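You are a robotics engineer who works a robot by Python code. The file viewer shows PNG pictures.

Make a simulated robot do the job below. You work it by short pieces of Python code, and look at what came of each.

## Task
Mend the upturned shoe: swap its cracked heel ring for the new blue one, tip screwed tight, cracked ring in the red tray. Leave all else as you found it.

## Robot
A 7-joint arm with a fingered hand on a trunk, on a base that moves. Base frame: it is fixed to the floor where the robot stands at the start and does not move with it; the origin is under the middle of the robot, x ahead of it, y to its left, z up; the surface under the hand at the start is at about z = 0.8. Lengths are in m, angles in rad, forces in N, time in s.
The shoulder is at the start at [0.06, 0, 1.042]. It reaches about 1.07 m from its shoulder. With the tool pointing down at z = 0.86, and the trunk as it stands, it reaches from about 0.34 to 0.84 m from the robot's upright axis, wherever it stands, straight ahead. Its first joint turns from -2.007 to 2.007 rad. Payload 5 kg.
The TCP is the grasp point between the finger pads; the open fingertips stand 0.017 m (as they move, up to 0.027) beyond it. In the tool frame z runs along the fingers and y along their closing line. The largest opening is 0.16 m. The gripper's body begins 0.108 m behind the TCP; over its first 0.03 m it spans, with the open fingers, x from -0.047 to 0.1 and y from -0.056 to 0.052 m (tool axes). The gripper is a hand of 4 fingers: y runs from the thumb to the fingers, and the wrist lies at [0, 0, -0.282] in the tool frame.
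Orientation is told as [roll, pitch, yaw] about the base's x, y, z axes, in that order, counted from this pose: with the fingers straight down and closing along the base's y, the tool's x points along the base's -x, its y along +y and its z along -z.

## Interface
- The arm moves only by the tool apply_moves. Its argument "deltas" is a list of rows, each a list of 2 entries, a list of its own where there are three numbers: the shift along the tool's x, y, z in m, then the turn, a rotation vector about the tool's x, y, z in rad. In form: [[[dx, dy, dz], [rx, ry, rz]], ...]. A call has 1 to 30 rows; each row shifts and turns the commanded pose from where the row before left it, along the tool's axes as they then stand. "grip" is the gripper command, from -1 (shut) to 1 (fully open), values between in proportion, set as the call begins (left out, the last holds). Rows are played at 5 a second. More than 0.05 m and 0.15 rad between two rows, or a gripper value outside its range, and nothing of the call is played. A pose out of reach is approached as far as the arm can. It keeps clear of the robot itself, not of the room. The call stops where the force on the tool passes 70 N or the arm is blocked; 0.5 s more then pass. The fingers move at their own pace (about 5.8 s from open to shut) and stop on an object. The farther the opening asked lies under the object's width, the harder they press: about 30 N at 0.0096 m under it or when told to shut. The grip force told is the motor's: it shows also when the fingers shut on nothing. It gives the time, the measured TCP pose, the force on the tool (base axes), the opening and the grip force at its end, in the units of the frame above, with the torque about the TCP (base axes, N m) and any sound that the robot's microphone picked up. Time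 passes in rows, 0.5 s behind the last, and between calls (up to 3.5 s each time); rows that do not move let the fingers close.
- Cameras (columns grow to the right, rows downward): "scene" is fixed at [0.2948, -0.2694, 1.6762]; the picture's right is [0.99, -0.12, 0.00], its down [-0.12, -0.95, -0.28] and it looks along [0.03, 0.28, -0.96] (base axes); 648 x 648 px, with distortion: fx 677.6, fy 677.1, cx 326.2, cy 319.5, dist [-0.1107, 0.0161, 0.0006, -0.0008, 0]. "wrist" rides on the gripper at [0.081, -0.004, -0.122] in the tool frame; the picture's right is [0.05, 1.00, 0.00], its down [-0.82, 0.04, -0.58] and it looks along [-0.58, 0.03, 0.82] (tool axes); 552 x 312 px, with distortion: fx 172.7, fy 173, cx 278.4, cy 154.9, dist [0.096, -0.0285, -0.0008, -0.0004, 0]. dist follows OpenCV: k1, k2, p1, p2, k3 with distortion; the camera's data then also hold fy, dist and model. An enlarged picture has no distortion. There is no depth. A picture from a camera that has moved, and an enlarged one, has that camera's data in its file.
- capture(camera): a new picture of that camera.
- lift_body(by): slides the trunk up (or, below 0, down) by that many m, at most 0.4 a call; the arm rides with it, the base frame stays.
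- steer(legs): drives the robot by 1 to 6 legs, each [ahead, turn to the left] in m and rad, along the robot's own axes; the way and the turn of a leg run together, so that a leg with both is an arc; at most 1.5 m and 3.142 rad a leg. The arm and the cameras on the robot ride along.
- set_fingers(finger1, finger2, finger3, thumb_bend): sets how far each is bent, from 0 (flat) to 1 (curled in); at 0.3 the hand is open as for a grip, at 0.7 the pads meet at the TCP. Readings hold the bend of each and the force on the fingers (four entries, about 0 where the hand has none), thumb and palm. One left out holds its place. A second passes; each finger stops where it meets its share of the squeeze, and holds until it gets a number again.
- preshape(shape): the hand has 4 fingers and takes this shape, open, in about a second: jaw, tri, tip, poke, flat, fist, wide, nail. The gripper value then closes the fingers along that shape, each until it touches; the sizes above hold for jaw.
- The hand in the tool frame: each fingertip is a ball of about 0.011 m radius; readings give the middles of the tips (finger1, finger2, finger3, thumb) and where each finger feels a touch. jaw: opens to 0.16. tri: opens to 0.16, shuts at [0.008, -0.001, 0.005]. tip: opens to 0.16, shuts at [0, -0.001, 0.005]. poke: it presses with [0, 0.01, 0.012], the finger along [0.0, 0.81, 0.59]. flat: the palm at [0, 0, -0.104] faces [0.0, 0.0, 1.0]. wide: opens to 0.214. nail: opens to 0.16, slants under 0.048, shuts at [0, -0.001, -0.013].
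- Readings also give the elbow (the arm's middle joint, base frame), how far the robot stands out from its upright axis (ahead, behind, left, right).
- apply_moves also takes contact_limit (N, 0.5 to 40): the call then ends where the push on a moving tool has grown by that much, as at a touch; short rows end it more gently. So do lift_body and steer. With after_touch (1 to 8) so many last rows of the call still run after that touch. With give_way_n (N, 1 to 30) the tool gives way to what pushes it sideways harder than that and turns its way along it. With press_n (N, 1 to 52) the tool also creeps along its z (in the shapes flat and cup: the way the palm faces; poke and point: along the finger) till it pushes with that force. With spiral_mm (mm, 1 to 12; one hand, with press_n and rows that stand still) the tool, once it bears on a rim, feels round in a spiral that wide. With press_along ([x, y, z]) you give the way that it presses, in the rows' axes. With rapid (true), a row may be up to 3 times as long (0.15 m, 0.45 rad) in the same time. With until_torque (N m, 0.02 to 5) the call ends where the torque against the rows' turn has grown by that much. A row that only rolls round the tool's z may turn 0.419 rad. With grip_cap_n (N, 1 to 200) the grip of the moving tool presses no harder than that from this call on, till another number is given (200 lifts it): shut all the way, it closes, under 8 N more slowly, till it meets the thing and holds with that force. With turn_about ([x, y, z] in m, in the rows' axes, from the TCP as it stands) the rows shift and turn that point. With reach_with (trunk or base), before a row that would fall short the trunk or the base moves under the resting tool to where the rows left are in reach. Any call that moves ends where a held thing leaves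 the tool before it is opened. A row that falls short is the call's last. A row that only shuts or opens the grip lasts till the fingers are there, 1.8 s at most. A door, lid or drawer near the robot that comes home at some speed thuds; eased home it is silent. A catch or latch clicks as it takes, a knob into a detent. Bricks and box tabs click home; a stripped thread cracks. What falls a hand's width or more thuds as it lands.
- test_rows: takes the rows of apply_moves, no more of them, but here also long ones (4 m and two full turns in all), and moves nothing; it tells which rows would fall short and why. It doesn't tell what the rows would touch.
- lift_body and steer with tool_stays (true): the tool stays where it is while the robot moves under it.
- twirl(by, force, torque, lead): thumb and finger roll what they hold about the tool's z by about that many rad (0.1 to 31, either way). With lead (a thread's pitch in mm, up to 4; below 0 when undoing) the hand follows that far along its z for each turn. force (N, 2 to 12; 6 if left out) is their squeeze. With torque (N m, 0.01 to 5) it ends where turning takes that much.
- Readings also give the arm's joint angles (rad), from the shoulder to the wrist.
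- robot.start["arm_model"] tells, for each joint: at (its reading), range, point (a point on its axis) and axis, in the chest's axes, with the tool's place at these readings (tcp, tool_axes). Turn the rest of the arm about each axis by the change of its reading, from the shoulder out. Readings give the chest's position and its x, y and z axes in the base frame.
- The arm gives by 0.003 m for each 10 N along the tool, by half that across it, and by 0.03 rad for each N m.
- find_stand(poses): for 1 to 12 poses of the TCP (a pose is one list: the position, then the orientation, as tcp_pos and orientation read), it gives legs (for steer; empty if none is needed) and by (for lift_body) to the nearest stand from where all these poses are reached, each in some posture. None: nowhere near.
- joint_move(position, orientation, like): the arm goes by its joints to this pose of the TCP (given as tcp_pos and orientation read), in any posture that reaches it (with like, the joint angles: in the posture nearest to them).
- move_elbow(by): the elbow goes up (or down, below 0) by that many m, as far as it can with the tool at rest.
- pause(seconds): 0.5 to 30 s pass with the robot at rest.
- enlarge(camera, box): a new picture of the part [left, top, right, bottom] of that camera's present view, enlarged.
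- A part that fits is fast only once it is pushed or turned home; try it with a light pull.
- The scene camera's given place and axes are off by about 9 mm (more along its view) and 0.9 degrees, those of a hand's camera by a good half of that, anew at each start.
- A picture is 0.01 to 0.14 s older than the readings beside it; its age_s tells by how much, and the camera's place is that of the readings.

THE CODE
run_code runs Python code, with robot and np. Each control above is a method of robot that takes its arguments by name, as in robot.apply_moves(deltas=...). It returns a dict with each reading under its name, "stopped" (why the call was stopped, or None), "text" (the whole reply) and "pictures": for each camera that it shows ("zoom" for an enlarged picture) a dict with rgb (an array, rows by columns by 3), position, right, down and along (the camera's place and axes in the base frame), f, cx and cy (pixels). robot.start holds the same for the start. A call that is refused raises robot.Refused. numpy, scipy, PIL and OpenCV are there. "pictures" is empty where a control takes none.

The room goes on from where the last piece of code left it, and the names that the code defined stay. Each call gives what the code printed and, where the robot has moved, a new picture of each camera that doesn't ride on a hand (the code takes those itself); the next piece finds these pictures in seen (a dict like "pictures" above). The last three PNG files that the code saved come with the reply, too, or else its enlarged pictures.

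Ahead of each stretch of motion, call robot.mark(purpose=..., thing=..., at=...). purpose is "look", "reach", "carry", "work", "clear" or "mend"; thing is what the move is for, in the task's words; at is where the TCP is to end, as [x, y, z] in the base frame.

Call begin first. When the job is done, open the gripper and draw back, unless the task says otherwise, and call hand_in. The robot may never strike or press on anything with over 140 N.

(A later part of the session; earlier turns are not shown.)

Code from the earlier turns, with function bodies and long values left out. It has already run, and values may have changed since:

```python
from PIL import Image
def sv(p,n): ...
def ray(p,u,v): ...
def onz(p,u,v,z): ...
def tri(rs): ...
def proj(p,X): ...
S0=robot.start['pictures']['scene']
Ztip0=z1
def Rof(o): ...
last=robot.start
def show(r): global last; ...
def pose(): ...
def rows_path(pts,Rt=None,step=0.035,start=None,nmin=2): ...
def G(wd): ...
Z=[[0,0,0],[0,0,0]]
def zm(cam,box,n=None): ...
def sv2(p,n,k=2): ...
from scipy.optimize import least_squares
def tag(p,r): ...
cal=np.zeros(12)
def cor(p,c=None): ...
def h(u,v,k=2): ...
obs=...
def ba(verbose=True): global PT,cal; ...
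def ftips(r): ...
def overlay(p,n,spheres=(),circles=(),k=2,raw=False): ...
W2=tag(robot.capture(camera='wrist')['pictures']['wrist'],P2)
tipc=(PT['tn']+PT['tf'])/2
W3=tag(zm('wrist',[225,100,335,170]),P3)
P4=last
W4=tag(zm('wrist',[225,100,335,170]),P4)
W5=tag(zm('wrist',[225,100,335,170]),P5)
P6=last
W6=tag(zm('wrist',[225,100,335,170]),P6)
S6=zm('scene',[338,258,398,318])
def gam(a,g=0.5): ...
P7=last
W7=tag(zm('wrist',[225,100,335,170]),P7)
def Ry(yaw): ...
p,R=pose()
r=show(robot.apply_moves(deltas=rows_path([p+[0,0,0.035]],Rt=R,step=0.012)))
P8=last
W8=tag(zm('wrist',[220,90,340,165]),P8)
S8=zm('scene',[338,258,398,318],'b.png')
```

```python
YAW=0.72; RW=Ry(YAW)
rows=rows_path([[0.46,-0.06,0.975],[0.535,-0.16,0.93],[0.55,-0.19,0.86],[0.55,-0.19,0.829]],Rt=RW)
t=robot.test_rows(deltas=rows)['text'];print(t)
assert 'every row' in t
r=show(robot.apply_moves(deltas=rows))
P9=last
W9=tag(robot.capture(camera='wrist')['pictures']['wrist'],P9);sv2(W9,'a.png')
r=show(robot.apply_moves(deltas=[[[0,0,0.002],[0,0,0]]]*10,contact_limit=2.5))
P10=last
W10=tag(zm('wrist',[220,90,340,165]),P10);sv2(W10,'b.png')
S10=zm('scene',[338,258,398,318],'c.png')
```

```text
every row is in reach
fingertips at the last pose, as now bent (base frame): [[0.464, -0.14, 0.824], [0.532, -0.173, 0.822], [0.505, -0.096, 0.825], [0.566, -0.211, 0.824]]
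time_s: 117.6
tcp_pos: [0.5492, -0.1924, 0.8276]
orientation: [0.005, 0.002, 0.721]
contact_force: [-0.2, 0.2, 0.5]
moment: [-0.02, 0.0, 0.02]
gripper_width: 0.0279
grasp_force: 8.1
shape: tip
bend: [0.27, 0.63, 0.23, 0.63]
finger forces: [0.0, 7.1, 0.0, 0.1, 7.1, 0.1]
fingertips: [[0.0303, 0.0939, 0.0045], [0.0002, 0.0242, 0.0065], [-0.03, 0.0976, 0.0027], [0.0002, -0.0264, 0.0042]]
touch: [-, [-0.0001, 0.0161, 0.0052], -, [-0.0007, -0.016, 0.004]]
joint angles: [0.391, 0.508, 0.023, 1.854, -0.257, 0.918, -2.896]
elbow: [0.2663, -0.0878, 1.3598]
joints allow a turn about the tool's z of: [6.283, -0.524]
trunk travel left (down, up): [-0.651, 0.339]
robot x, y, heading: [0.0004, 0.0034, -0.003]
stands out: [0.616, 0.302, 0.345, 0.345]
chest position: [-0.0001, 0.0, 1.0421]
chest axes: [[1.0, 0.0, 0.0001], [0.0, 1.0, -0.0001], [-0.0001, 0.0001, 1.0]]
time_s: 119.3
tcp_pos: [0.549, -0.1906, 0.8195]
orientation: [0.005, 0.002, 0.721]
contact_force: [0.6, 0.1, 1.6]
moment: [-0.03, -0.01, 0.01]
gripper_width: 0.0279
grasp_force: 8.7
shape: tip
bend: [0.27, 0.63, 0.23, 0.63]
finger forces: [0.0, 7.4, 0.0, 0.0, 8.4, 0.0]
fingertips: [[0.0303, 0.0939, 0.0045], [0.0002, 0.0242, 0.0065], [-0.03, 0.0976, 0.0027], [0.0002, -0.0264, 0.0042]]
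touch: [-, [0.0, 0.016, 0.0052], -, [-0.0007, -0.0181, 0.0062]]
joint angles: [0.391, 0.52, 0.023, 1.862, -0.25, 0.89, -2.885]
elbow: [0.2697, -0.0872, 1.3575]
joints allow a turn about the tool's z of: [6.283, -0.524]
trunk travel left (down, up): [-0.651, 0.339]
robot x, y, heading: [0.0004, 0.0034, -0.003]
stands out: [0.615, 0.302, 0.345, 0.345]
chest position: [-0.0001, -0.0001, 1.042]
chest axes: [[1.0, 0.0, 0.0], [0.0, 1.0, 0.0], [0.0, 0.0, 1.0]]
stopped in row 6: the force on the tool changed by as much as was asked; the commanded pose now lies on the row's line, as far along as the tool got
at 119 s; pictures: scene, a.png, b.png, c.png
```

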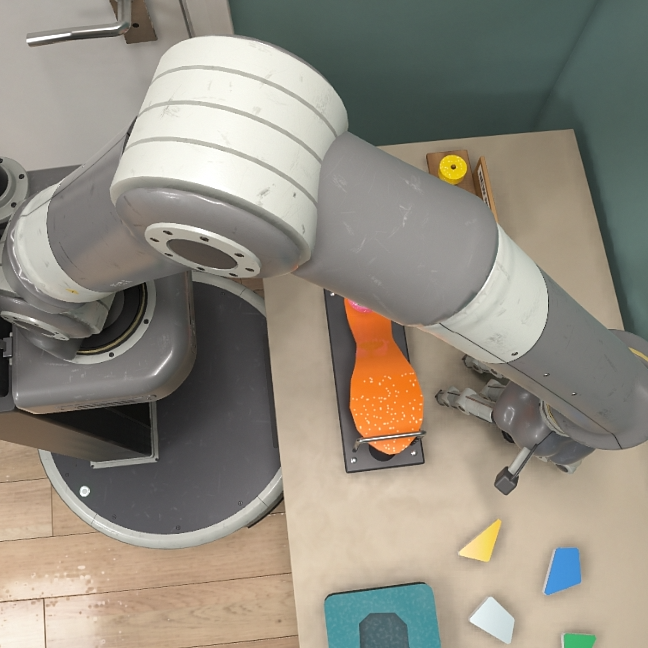

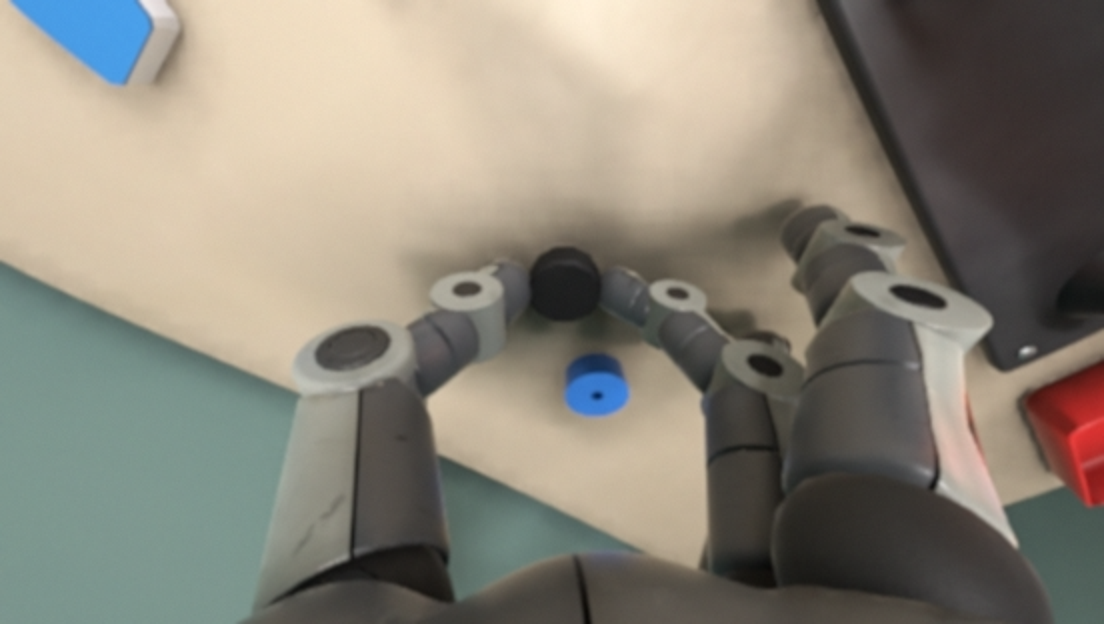

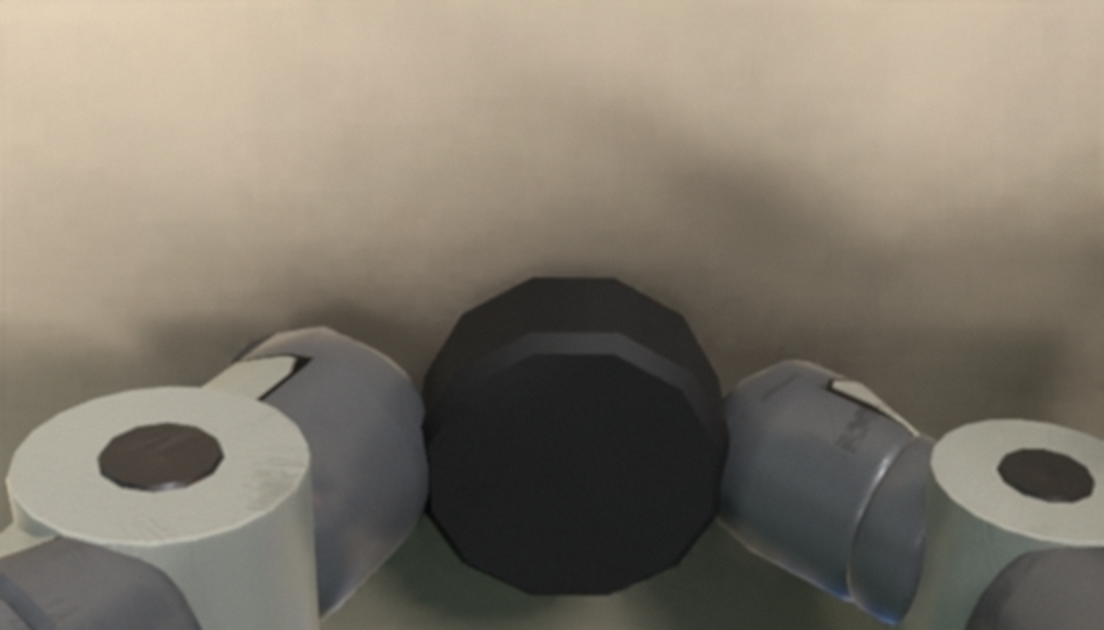

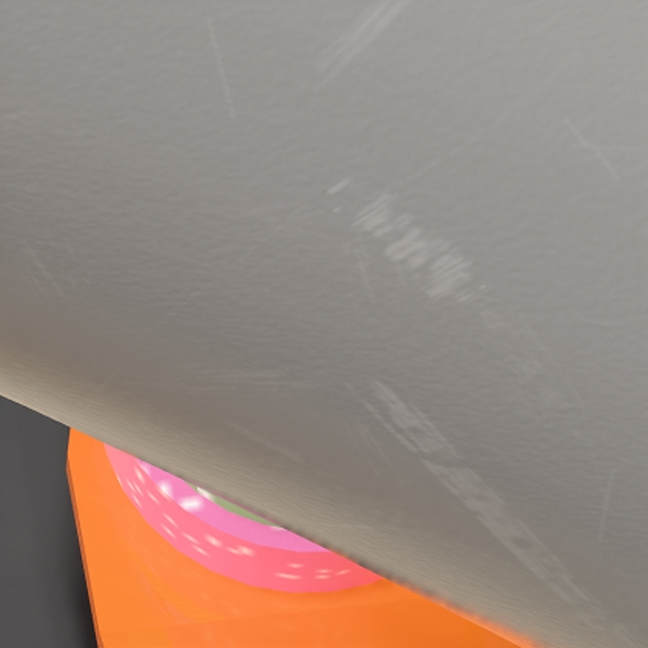

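```python
W10b=tag(zm('wrist',[245,165,355,235]),P10);sv2(W10b,'a.png')
robot.mark(purpose='clear',thing='heel tip',at=[0.549,-0.19,0.87])
r=show(robot.apply_moves(deltas=[Z,Z,Z],grip=G(0.054)))
P11=last
W11=tag(zm('wrist',[220,90,340,165]),P11);sv2(W11,'b.png')
robot.mark(purpose='reach',thing='cracked heel ring',at=[0.3785,-0.007,0.913])
p,R=pose()
rows=rows_path([p+[0,0,0.045],[0.525,-0.15,0.94],[0.45,-0.06,0.98],[0.39,-0.012,0.975],[0.3785,-0.007,0.945]],Rt=RW)
t=robot.test_rows(deltas=rows)['text'];assert 'every row' in t
r=show(robot.apply_moves(deltas=rows))
P12=last
W12=tag(zm('wrist',[220,90,340,165]),P12);sv2(W12,'c.png')
```

```text
time_s: 121.2
tcp_pos: [0.5491, -0.1906, 0.8194]
orientation: [0.005, 0.002, 0.721]
contact_force: [0.2, 0.0, -0.4]
mean force: [-0.1, -0.11, 0.55]
moment: [-0.01, 0.0, 0.02]
gripper_width: 0.0561
grasp_force: 0.0
shape: tip
bend: [0.01, 0.56, 0.03, 0.56]
finger forces: [0.0, 0.0, 0.0, 0.1, 0.2, 0.0]
fingertips: [[0.0304, 0.1244, -0.0155], [0.0, 0.0376, 0.0063], [-0.0301, 0.1247, -0.0152], [-0.0003, -0.04, 0.0038]]
joint angles: [0.391, 0.52, 0.023, 1.861, -0.25, 0.892, -2.885]
elbow: [0.2702, -0.0872, 1.3594]
joints allow a turn about the tool's z of: [6.283, -0.524]
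trunk travel left (down, up): [-0.651, 0.339]
robot x, y, heading: [0.0004, 0.0034, -0.003]
stands out: [0.619, 0.302, 0.345, 0.345]
chest position: [-0.0, -0.0001, 1.0421]
chest axes: [[1.0, 0.0, -0.0001], [0.0, 1.0, 0.0], [0.0001, 0.0, 1.0]]
time_s: 124.5
tcp_pos: [0.3763, -0.0054, 0.9458]
orientation: [-0.003, -0.002, 0.722]
contact_force: [-0.6, 1.0, -0.4]
moment: [0.01, 0.01, -0.01]
gripper_width: 0.055
grasp_force: 0.0
shape: tip
bend: [0.02, 0.57, 0.02, 0.56]
finger forces: [0.0, 0.0, 0.0, 0.0, 0.0, 0.1]
fingertips: [[0.03, 0.1244, -0.0139], [-0.0006, 0.037, 0.0061], [-0.0301, 0.1247, -0.0152], [-0.0003, -0.04, 0.0038]]
joint angles: [0.204, -0.166, 0.173, 2.374, -0.258, 1.086, -2.639]
elbow: [0.0329, 0.012, 1.4307]
joints allow a turn about the tool's z of: [5.934, -0.349]
trunk travel left (down, up): [-0.651, 0.339]
robot x, y, heading: [0.0004, 0.0034, -0.003]
stands out: [0.445, 0.302, 0.345, 0.345]
chest position: [-0.0003, 0.0, 1.0421]
chest axes: [[1.0, 0.0, 0.0002], [0.0, 1.0, -0.0001], [-0.0002, 0.0001, 1.0]]
at 125 s; pictures: scene, a.png, b.png, c.png
```

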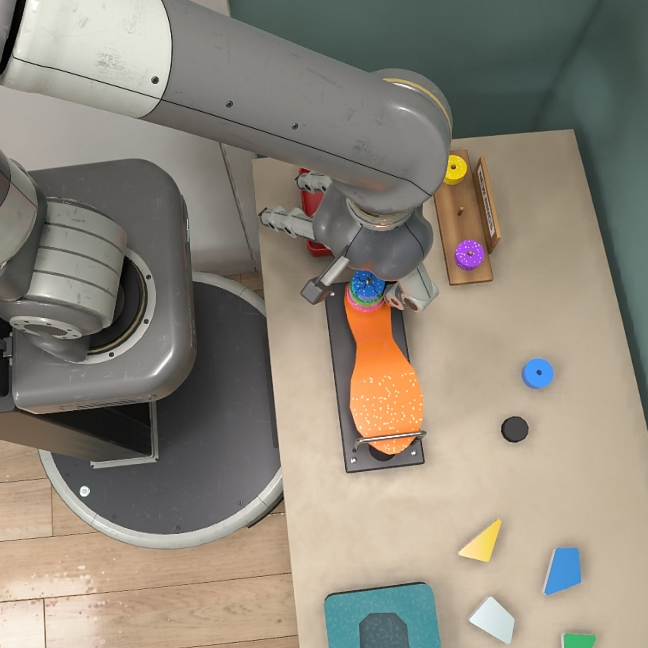

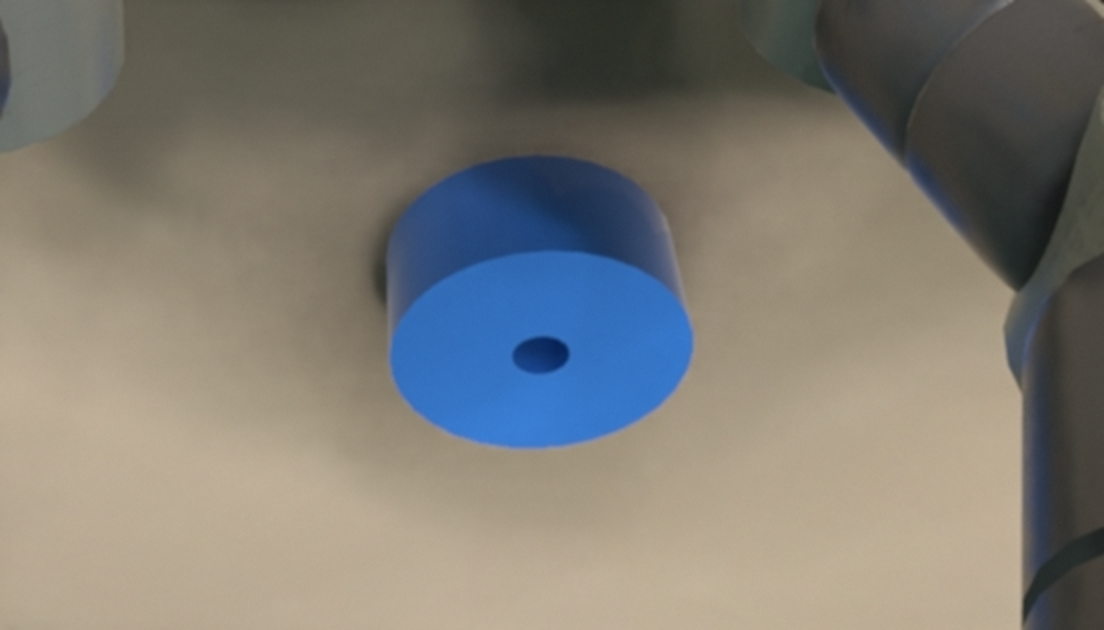

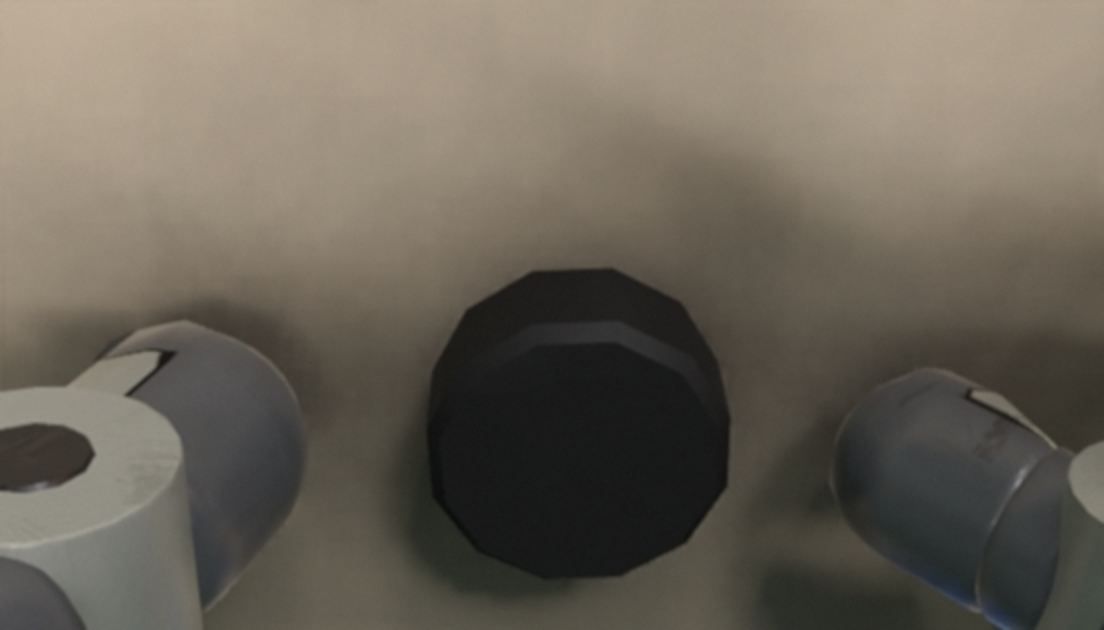

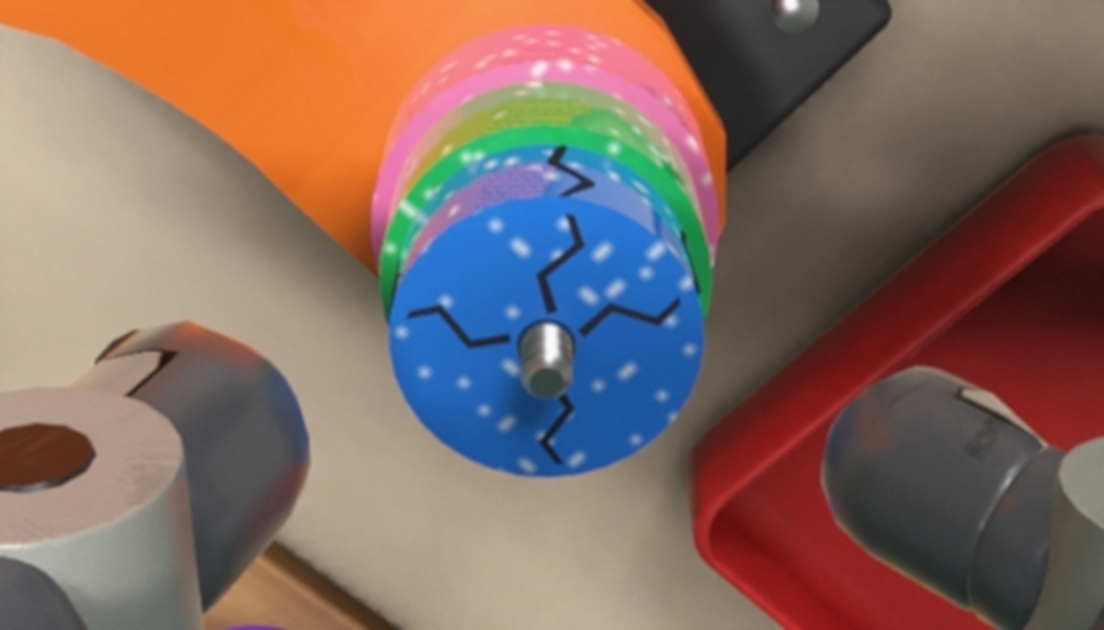

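```python
S12=zm('scene',[338,258,398,318],'a.png')
S12t=zm('scene',[484,399,544,459],'b.png')
obs['new'].append((W10b,*h(541,355)))
obs['hole']=[(S8,330,258),(W12,*h(547,346)),(W8,*h(566,236))]
obs['riv1'].append((W12,*h(796,10)))
obs['tn']+= [(W3,*h(572,285)),(W4,*h(568,282))]
obs['tf']+= [(W3,*h(556,541)),(W4,*h(553,541))]
obs['tb']+= [(W3,*h(571,202)),(W4,*h(568,200))]
ba()
def intool(X,r): return Rof(r['orientation']).T@(np.array(X)-np.array(r['tcp_pos']))
tipc=(PT['tn']+PT['tf'])/2;print(tipc,intool(tipc,P4))
print('tray',[onz(cor(S0),*q,0.83) for q in [(300,166),(376,158),(388,240),(309,250)]])
print(tri([ray(cor(S0),309,250),ray(cor(W2),*h(688,98))]),tri([ray(cor(S0),387,239),ray(cor(W2),*h(660,255))]))
```

```text
cal [ 0.0031  0.0091 -0.0076 -0.0102  0.0042  0.0041  0.002  -0.0027 -0.0021 -0.0056 -0.0037  0.0002] 
sd [0.0035 0.0033 0.0034 0.0039 0.0041 0.0033 0.0013 0.0011 0.0027 0.0025 0.003  0.0028] cost 15.259399260599483
riv1 [0.3372 0.0181 0.8116] [0.0009 0.0012 0.0045] [0.0002 0.0003 0.0004 0.0006]
riv2 [0.414  0.019  0.8083] [0.0012 0.0015 0.0051] [0.0004 0.0004]
riv3 [ 0.337  -0.2021  0.809 ] [0.0011 0.0014 0.0034] [0.0002 0.0003 0.0002]
pur [0.526  0.0489 0.8268] [0.0012 0.0012 0.0031] [0.0002 0.0001 0.0002 0.0003]
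yel [0.5258 0.1792 0.826 ] [0.0015 0.0019 0.0041] [0.0004 0.0003 0.0001]
new [ 0.59   -0.1208  0.8137] [0.0009 0.0012 0.0029] [0.0003 0.0002 0.     0.0005 0.0003]
rk1 [0.4968 0.2154 0.8038] [0.0015 0.0022 0.0044] [0.0005 0.0004 0.0008]
rk3 [0.5543 0.0145 0.8089] [0.0012 0.0012 0.0032] [0.0003 0.0003 0.0005 0.0001]
rk4 [0.4954 0.0146 0.8076] [0.0011 0.0011 0.0032] [0.0005 0.0005 0.0004 0.0005]
tn [ 0.3609 -0.0057  0.9273] [0.001  0.001  0.0032] [0.0001 0.0003 0.0002 0.0005 0.0005]
tf [ 0.3913 -0.0054  0.9261] [0.001 0.001 0.003] [0.0005 0.0004 0.0002 0.0006 0.0006]
tb [ 0.3595 -0.0054  0.9129] [0.001  0.001  0.0033] [0.0001 0.0004 0.0002 0.0007 0.0006]
hole [ 0.3757 -0.0056  0.9124] [0.0013 0.0021 0.005 ] [0.0003 0.0007 0.001 ]
[ 0.3761 -0.0055  0.9267] [0.0021 0.0008 0.0022]
tray [array([0.3133, 0.2019, 0.83  ]), array([0.4196, 0.202 , 0.83  ]), array([0.4183, 0.0778, 0.83  ]), array([0.312 , 0.0758, 0.83  ])]
(array([0.3098, 0.0578, 0.8718]), [np.float64(0.0018721090957077356), np.float64(0.001872109095707775)]) (array([0.4172, 0.0792, 0.8287]), [np.float64(0.0005775776906623036), np.float64(0.0005775776906623659)])
at 125 s; pictures: a.png, b.png
```

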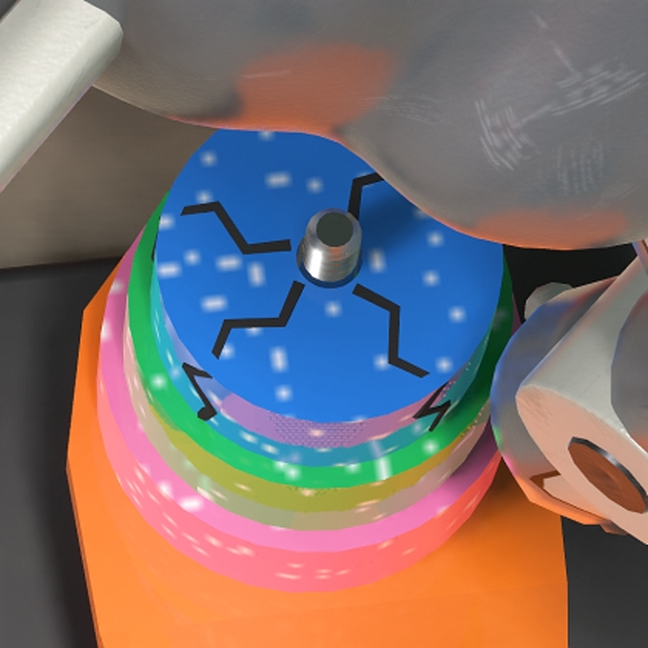

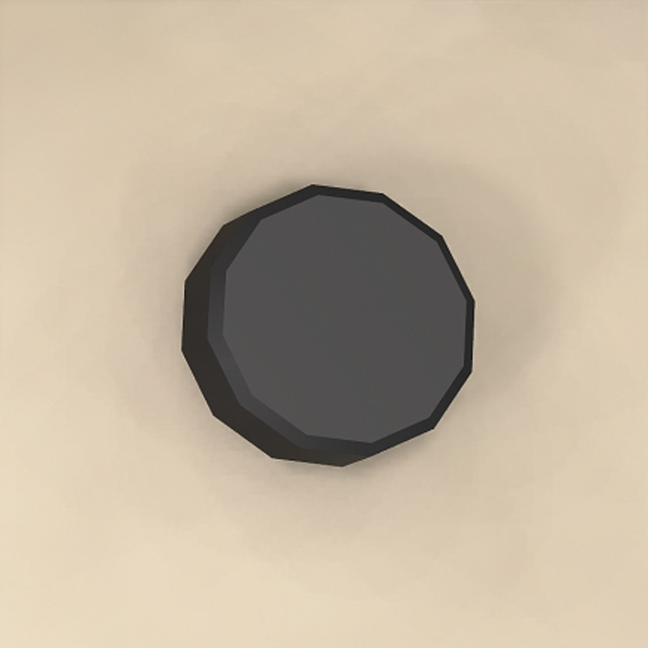

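```python
obs['rod']=[(S12,333,229),(W12,*h(546,382)),(W8,*h(567,264))]
obs['tipT']=[(S12t,345,319),(W11,*h(579,467))]
def ba2():
    global cal,PT,PN
    names=list(obs)
    keys=sorted({tuple(p['tp']) for n in names for p,u,v in obs[n] if 'tp' in p})
    x0=np.r_[cal,np.concatenate([tri([ray(cor(p),u,v) for p,u,v in obs[n]])[0] for n in names]),np.zeros(6*len(keys))]
    k0=12+3*len(names)
    raw={n:[ray(p,u,v) for p,u,v in obs[n]] for n in names}
    def res(x):
        c=x[:12];r=list(c/np.r_[[.006]*3,[.01]*3,[.003]*3,[.006]*3])
        N={k:x[k0+6*i:k0+6*i+6] for i,k in enumerate(keys)}
        for k in keys: r+=list(N[k]/np.r_[[.0007]*3,[.002]*3])
        P={n:x[12+3*i:15+3*i] for i,n in enumerate(names)}
        for n in names:
            X=P[n]
            for (p,u,v),(o,d) in zip(obs[n],raw[n]):
                if 'tp' in p:
                    e=N[tuple(p['tp'])]
                    o=o+p['tR']@c[6:9]+e[:3]+np.cross(e[3:],o-p['tp']);d=d+np.cross(p['tR']@c[9:]+e[3:],d)
                else: o=o+c[:3];d=d+np.cross(c[3:6],d)
                r+=list(np.cross(X-o,d)/(0.0001+(0.001 if 'tp' in p else 0.0003)*np.linalg.norm(X-o)))
        def it(X,p):
            e=N[tuple(p['tp'])];return p['tR'].T@(X-p['tp']-e[:3])
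        a=it((P['tn']+P['tf'])/2,W4);r+=[a[0]/0.0008,(a[1]+0.0019)/0.0005]
        a=it(P['tipT'],W11);r+=[(a[2]-0.0032)/0.0007,(a[1]-0.0004)/0.0005]
        return np.array(r)
    s=least_squares(res,x0,x_scale=0.001);cal=s.x[:12]
    C=np.sqrt(np.diag(np.linalg.inv(s.jac.T@s.jac)))
    PT={n:s.x[12+3*i:15+3*i] for i,n in enumerate(names)}
    print('cal',cal,'\nsd',C[:12],'cost',s.cost)
    for i,n in enumerate(names): print(n,PT[n],C[12+3*i:15+3*i])
    for i,k in enumerate(keys): print(np.array(k),s.x[k0+6*i:k0+6*i+6])
ba2()
def loc(p,u,v,zt):
    o,d=ray(cor(p),*h(u,v));o=p['tR'].T@(o-p['tp']);d=p['tR'].T@d
    return o+d*(zt-o[2])/d[2]
print(loc(W11,579,343,.0032),loc(W11,582,576,.0032))
print(loc(W12,547,346,P12['tcp_pos'][2]-PT['hole'][2]),intool(PT['hole'],P12))
H=PT['hole']
overlay(W12,'a.png',[(ftips(P12)[1],0.011),(ftips(P12)[3],0.013)],[(H,0.019),(H-[0,0,0.016],0.019),(H-[0,0,0.016],0.0215)])
overlay(W10b,'b.png',[],[(PT['new'],0.019),(PT['new']-[0,0,0.016],0.019)])
overlay(S12,'c.png',[],[(H,0.019),(H-[0,0,0.016],0.019),(H-[0,0,0.016],0.0215)],k=1)
```

```text
cal [ 0.0041  0.0076 -0.0069 -0.0109  0.0036  0.0039  0.0012 -0.0053 -0.0026 -0.0066 -0.0048  0.0009] 
sd [0.003  0.003  0.0024 0.0035 0.0034 0.0033 0.0011 0.0007 0.0021 0.0032 0.0029 0.0034] cost 20.299176037255933
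riv1 [0.3387 0.016  0.8121] [0.0008 0.0008 0.0031]
riv2 [0.4156 0.0169 0.8088] [0.0009 0.001  0.0034]
riv3 [ 0.3385 -0.2042  0.8093] [0.0009 0.0009 0.0025]
pur [0.5276 0.0466 0.8277] [0.0009 0.0009 0.0025]
yel [0.5272 0.1766 0.8277] [0.0013 0.0016 0.0034]
new [ 0.5914 -0.1231  0.8149] [0.0009 0.001  0.0022]
rk1 [0.4983 0.2128 0.8054] [0.0014 0.0019 0.0037]
rk3 [0.5558 0.0123 0.8099] [0.0009 0.001  0.0026]
rk4 [0.4969 0.0124 0.8086] [0.0009 0.0009 0.0025]
tn [ 0.3624 -0.0078  0.9276] [0.0007 0.0005 0.0025]
tf [ 0.3928 -0.0076  0.9265] [0.0007 0.0005 0.0023]
tb [ 0.361  -0.0076  0.9131] [0.0007 0.0005 0.0025]
hole [ 0.3776 -0.0071  0.9122] [0.0009 0.0011 0.0034]
rod [ 0.3774 -0.0075  0.9219] [0.0009 0.001  0.0033]
tipT [ 0.5474 -0.1913  0.8162] [0.0011 0.001  0.001 ]
[ 0.3763 -0.0054  0.9458] [-0.0011 -0.0008 -0.0004 -0.0007  0.001   0.0003]
[ 0.3773 -0.0065  0.9288] [ 0.0005  0.0008  0.0004  0.0001 -0.0001 -0.0001]
[ 0.3782 -0.0063  0.9289] [-0.0002  0.     -0.     -0.0001  0.     -0.0001]
[ 0.3785 -0.0055  0.9599] [ 0.0004  0.0003 -0.0001 -0.0005 -0.0002  0.    ]
[ 0.3803 -0.0061  0.9719] [ 0.0003 -0.      0.0001 -0.     -0.0001 -0.    ]
[ 0.405  -0.0083  1.0499] [ 0.0001 -0.0003  0.0002  0.0016 -0.0012  0.0004]
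[ 0.5456 -0.0005  1.0937] [ 0.0001 -0.0001  0.0002 -0.0002 -0.0003 -0.0004]
[ 0.549  -0.1906  0.8195] [-0.0001 -0.0001 -0.0002 -0.0001  0.0001  0.    ]
[ 0.5491 -0.1906  0.8194] [-0.      0.0001  0.      0.      0.     -0.    ]
[ 0.0161 -0.0005  0.0032] [-0.0122  0.0016  0.0032]
[-0.0015 -0.0021  0.0336] [ 0.0002 -0.0021  0.0336]
at 125 s; pictures: a.png, b.png, c.png
```

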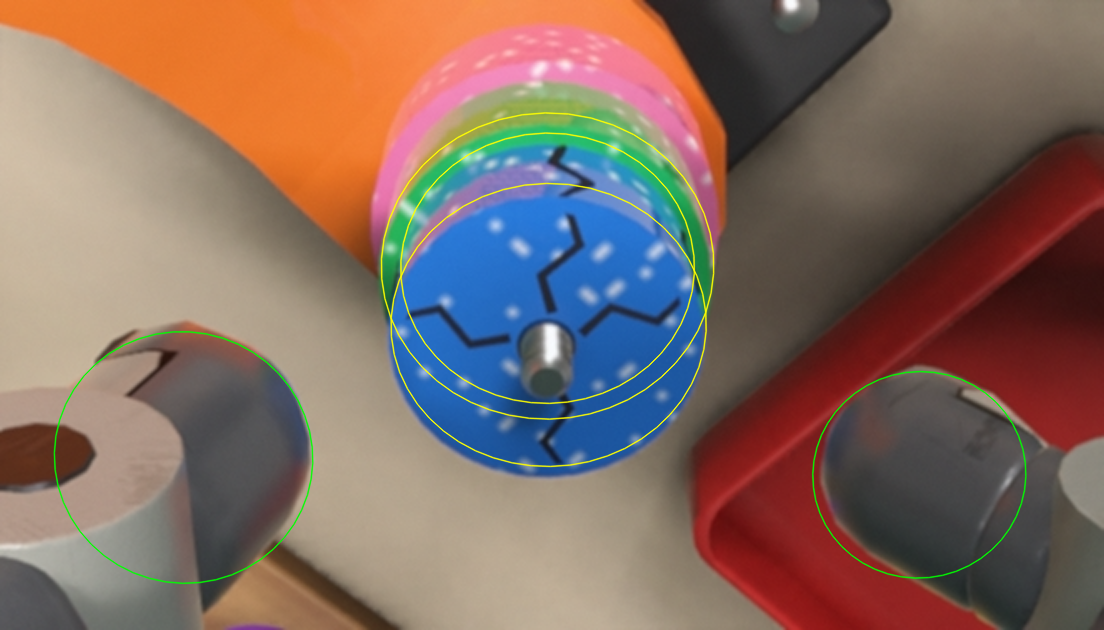

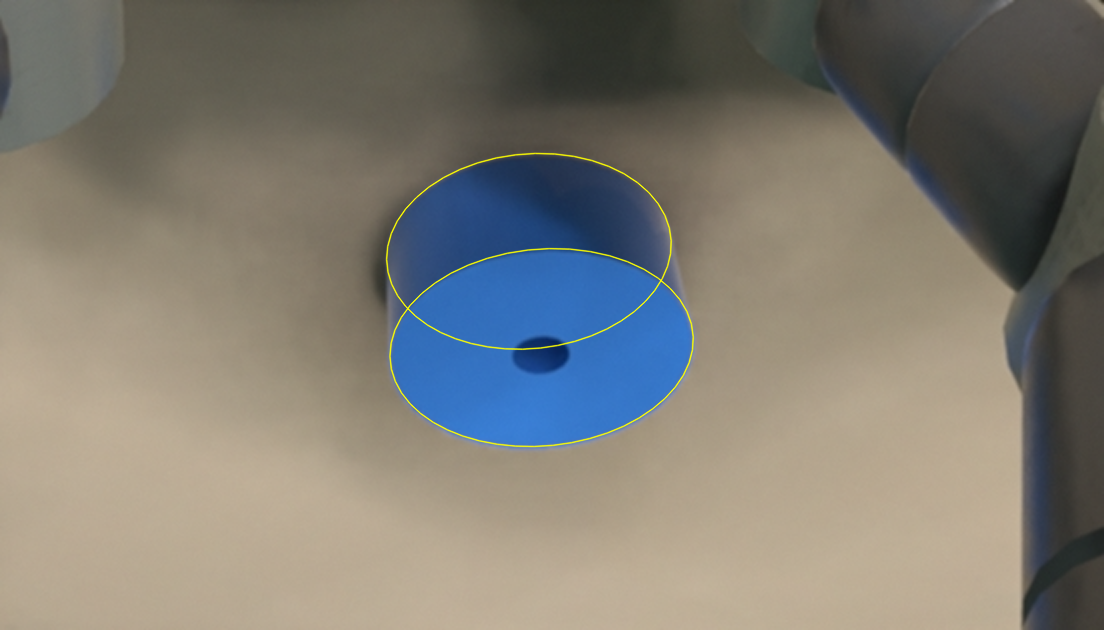

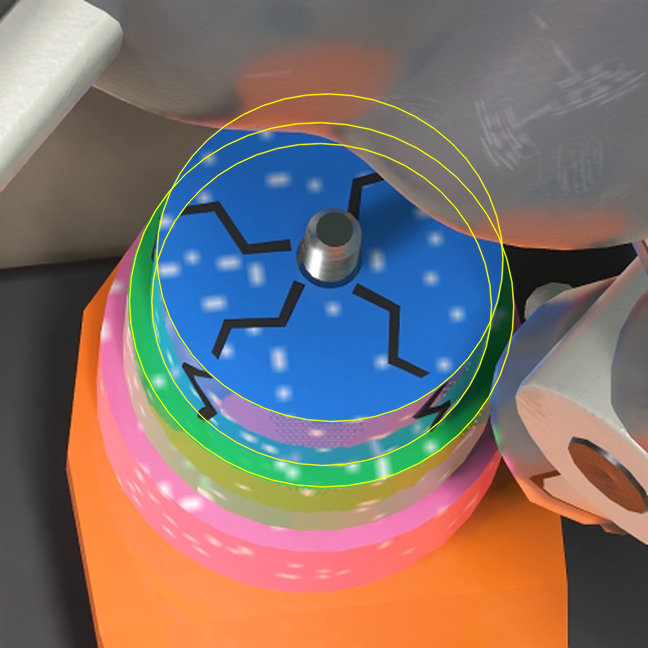

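```python
p,R=pose()
tgt=p+R@np.array([-0.0012,-0.0016,0]);tgt[2]=0.9125
robot.mark(purpose='reach',thing='cracked heel ring',at=tgt.tolist())
r=show(robot.apply_moves(deltas=rows_path([tgt],Rt=RW,step=0.014),grip=G(0.051)))
P13=last
W13=tag(zm('wrist',[220,90,340,165]),P13);sv2(W13,'a.png')
assert abs(last['tcp_pos'][2]-0.9125)<0.002
r=show(robot.apply_moves(deltas=[Z]*4,grip=-1,grip_cap_n=8))
P14=last
W14=tag(zm('wrist',[220,90,340,165]),P14);sv2(W14,'b.png')
```

```text
time_s: 125.8
tcp_pos: [0.3801, -0.0076, 0.9114]
orientation: [-0.001, -0.002, 0.722]
contact_force: [-0.6, 0.0, 0.8]
moment: [0.0, -0.01, 0.0]
gripper_width: 0.0511
grasp_force: 0.1
shape: tip
bend: [0.02, 0.57, 0.01, 0.57]
finger forces: [0.0, 0.1, 0.0, 0.0, 0.1, 0.1]
fingertips: [[0.03, 0.1235, -0.0132], [0.0003, 0.0357, 0.0079], [-0.0295, 0.1256, -0.0154], [0.0006, -0.0385, 0.004]]
joint angles: [0.202, -0.094, 0.171, 2.41, -0.232, 0.958, -2.592]
elbow: [0.0645, 0.0034, 1.43]
joints allow a turn about the tool's z of: [5.585, -0.349]
trunk travel left (down, up): [-0.651, 0.339]
robot x, y, heading: [0.0004, 0.0034, -0.003]
stands out: [0.449, 0.302, 0.345, 0.345]
chest position: [-0.0001, -0.0001, 1.0421]
chest axes: [[1.0, 0.0, 0.0001], [0.0, 1.0, 0.0], [-0.0001, 0.0, 1.0]]
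time_s: 127.8
tcp_pos: [0.38, -0.0074, 0.9114]
orientation: [-0.001, -0.002, 0.722]
contact_force: [-1.7, 1.9, -0.4]
mean force: [-0.53, 0.49, 0.21]
moment: [0.0, -0.05, -0.01]
gripper_width: 0.0329
grasp_force: 7.9
shape: tip
bend: [0.18, 0.62, 0.14, 0.62]
finger forces: [0.1, 7.4, 0.0, 0.0, 5.9, 0.0]
fingertips: [[0.03, 0.1044, 0.001], [0.0003, 0.0268, 0.006], [-0.0299, 0.1088, -0.0022], [0.0001, -0.0285, 0.0045]]
touch: [-, [-0.0006, 0.0191, 0.0061], -, [0.0003, -0.018, 0.0041]]
joint angles: [0.202, -0.096, 0.171, 2.412, -0.232, 0.958, -2.592]
elbow: [0.0628, 0.0078, 1.4288]
joints allow a turn about the tool's z of: [5.585, -0.349]
trunk travel left (down, up): [-0.651, 0.339]
robot x, y, heading: [0.0004, 0.0034, -0.003]
stands out: [0.445, 0.302, 0.345, 0.345]
chest position: [-0.0001, 0.0, 1.0421]
chest axes: [[1.0, 0.0, 0.0], [0.0, 1.0, -0.0002], [0.0, 0.0002, 1.0]]
at 128 s; pictures: scene, a.png, b.png
```

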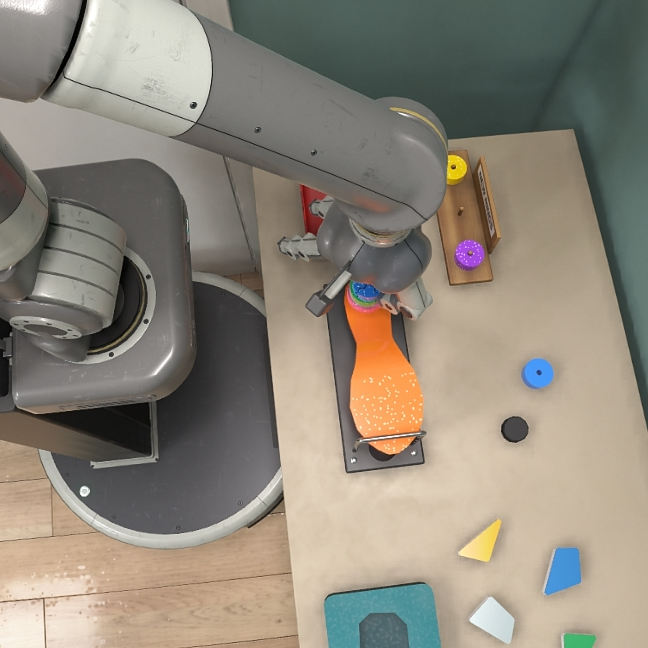

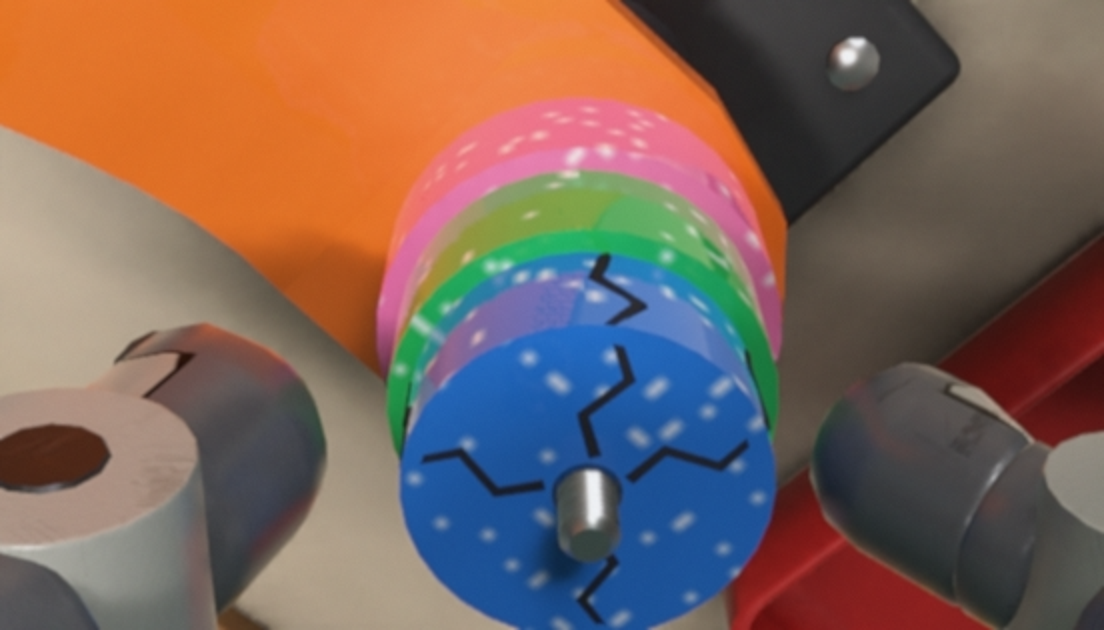

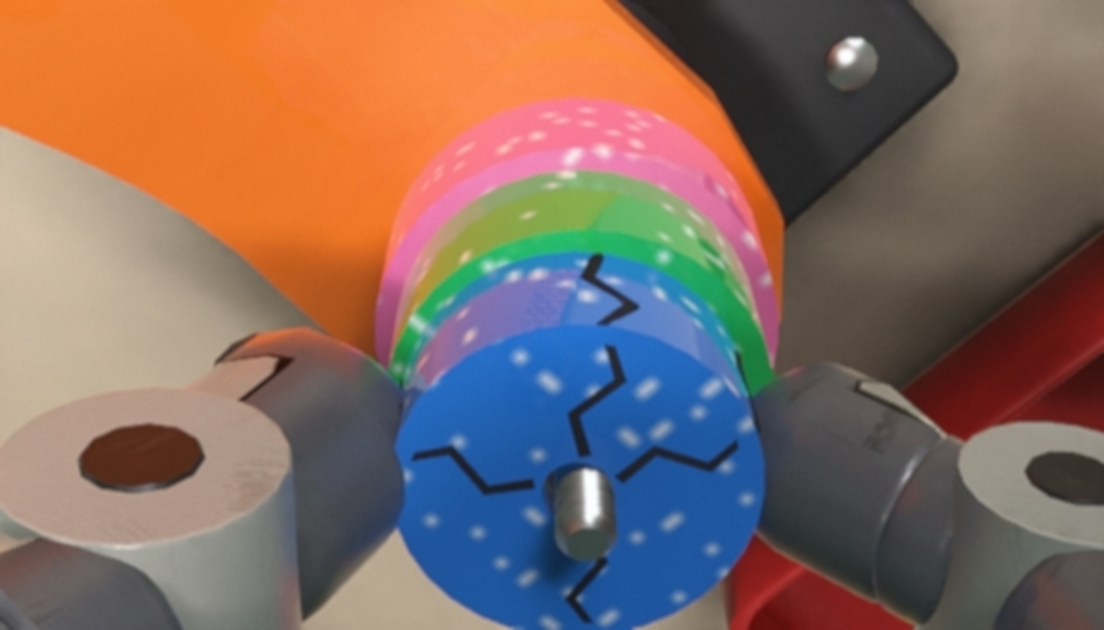

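```python
TR=np.array([onz(cor(S0),*q,0.83) for q in [(298,165),(377,157),(390,247),(308,256)]]);print(TR,TR.mean(0))
trc=TR.mean(0)
robot.mark(purpose='carry',thing='cracked heel ring',at=[trc[0],trc[1],0.823])
p,R=pose()
r=show(robot.apply_moves(deltas=rows_path([p+[-0.001,0.0004,0.006],p+[-0.0015,0.0004,0.042]],Rt=R,step=0.007),contact_limit=10))
P15=last
W15=tag(zm('wrist',[220,90,340,165]),P15);sv2(W15,'a.png')
S15=zm('scene',[338,258,398,318],'b.png')
```

```text
[[0.3123 0.2018 0.83  ]
 [0.423  0.2015 0.83  ]
 [0.4212 0.0656 0.83  ]
 [0.3114 0.0656 0.83  ]] [0.367  0.1336 0.83  ]
time_s: 130.1
tcp_pos: [0.3792, -0.0062, 0.9529]
orientation: [-0.001, -0.004, 0.722]
contact_force: [0.0, -0.4, -0.7]
moment: [-0.01, 0.02, 0.03]
gripper_width: 0.0328
grasp_force: 8.0
shape: tip
bend: [0.18, 0.62, 0.14, 0.62]
finger forces: [0.0, 6.9, 0.1, 0.1, 6.9, 0.0]
fingertips: [[0.03, 0.1044, 0.001], [0.0003, 0.0268, 0.006], [-0.0299, 0.1088, -0.0022], [0.0001, -0.0285, 0.0045]]
touch: [-, [-0.0009, 0.02, 0.0059], -, [0.0007, -0.0182, 0.0048]]
joint angles: [0.195, -0.171, 0.161, 2.356, -0.269, 1.114, -2.651]
elbow: [0.0326, 0.0115, 1.427]
joints allow a turn about the tool's z of: [5.934, -0.349]
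trunk travel left (down, up): [-0.651, 0.339]
robot x, y, heading: [0.0004, 0.0034, -0.003]
stands out: [0.444, 0.302, 0.345, 0.345]
chest position: [-0.0001, 0.0, 1.0421]
chest axes: [[1.0, 0.0, 0.0], [0.0, 1.0, -0.0001], [0.0, 0.0001, 1.0]]
at 130 s; pictures: scene, a.png, b.png
```

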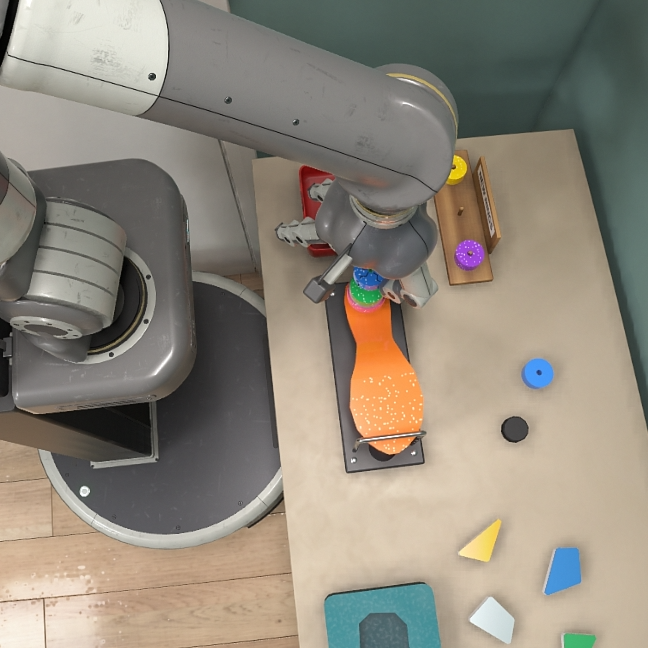

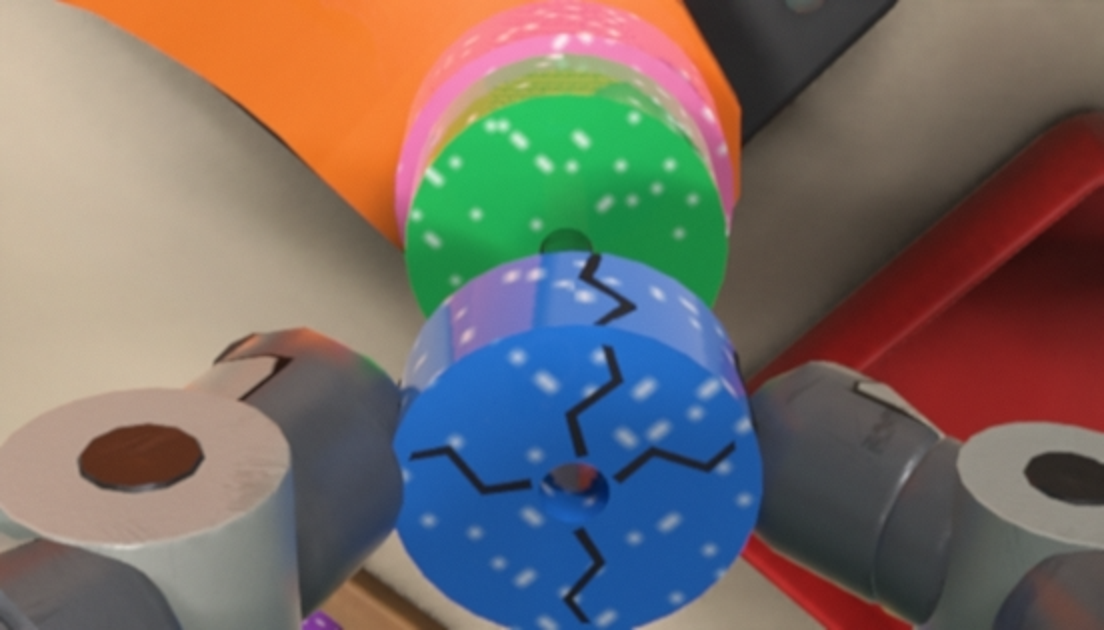

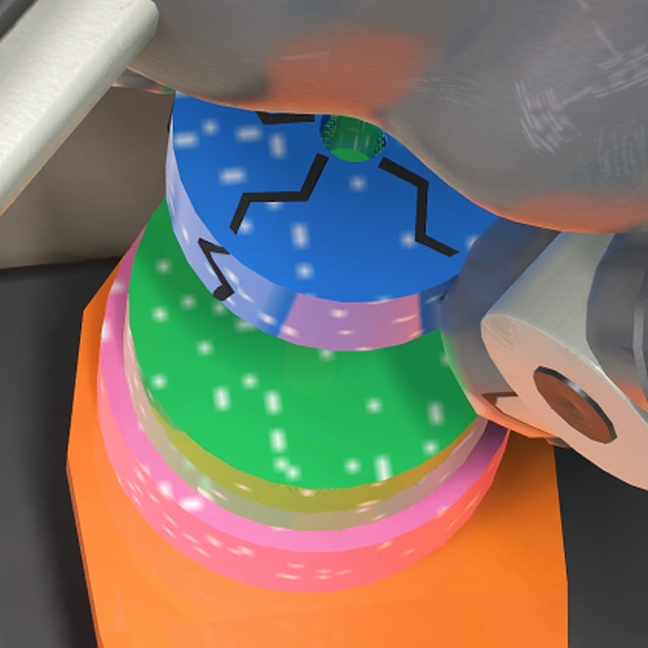

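```python
def locx(p,u,v,xt):
    o,d=ray(cor(p),*h(u,v));o=p['tR'].T@(o-p['tp']);d=p['tR'].T@d
    return o+d*(xt-o[0])/d[0]
print('knuckles',locx(W15,142,457,0.015),locx(W15,290,457,0.015),locx(W15,1075,480,0.0125),locx(W15,958,475,0.0125))
print('ring in hand',loc(W15,574,493,-0.001))
rows=rows_path([[0.375,0.05,0.95],[0.368,0.118,0.915],[trc[0],trc[1],0.855]],Rt=Ry(0.66))
t=robot.test_rows(deltas=rows)['text'];assert 'every row' in t
r=show(robot.apply_moves(deltas=rows))
P16=last
W16=tag(zm('wrist',[140,55,420,215]),P16);sv2(W16,'a.png')
S16=zm('scene',[270,130,420,280],'b.png')
S16h=zm('scene',[338,258,398,318],'c.png')
```

```text
knuckles [ 0.015  -0.0391 -0.021 ] [ 0.015  -0.0267 -0.0201] [ 0.0125  0.0437 -0.0149] [ 0.0125  0.0329 -0.0148]
ring in hand [-0.0001 -0.0009 -0.001 ]
time_s: 132.2
tcp_pos: [0.3669, 0.1351, 0.8547]
orientation: [0.0, 0.003, 0.654]
contact_force: [-1.0, -0.3, 0.0]
moment: [0.02, 0.0, 0.0]
gripper_width: 0.033
grasp_force: 8.1
shape: tip
bend: [0.18, 0.62, 0.15, 0.62]
finger forces: [0.0, 7.0, 0.1, 0.0, 6.9, 0.0]
fingertips: [[0.0297, 0.1022, 0.0015], [0.0003, 0.0268, 0.006], [-0.0301, 0.1083, -0.0025], [0.0001, -0.0285, 0.0045]]
touch: [-, [-0.0001, 0.0194, 0.006], -, [0.0015, -0.0181, 0.004]]
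joint angles: [0.002, 0.079, 0.421, 2.423, -0.251, 0.757, -1.958]
elbow: [0.1253, 0.0159, 1.423]
joints allow a turn about the tool's z of: [4.887, -1.047]
trunk travel left (down, up): [-0.651, 0.339]
robot x, y, heading: [0.0004, 0.0034, -0.003]
stands out: [0.43, 0.302, 0.345, 0.345]
chest position: [-0.0004, 0.0, 1.0421]
chest axes: [[1.0, 0.0, 0.0003], [0.0, 1.0, -0.0001], [-0.0003, 0.0001, 1.0]]
at 132 s; pictures: scene, a.png, b.png, c.png
```

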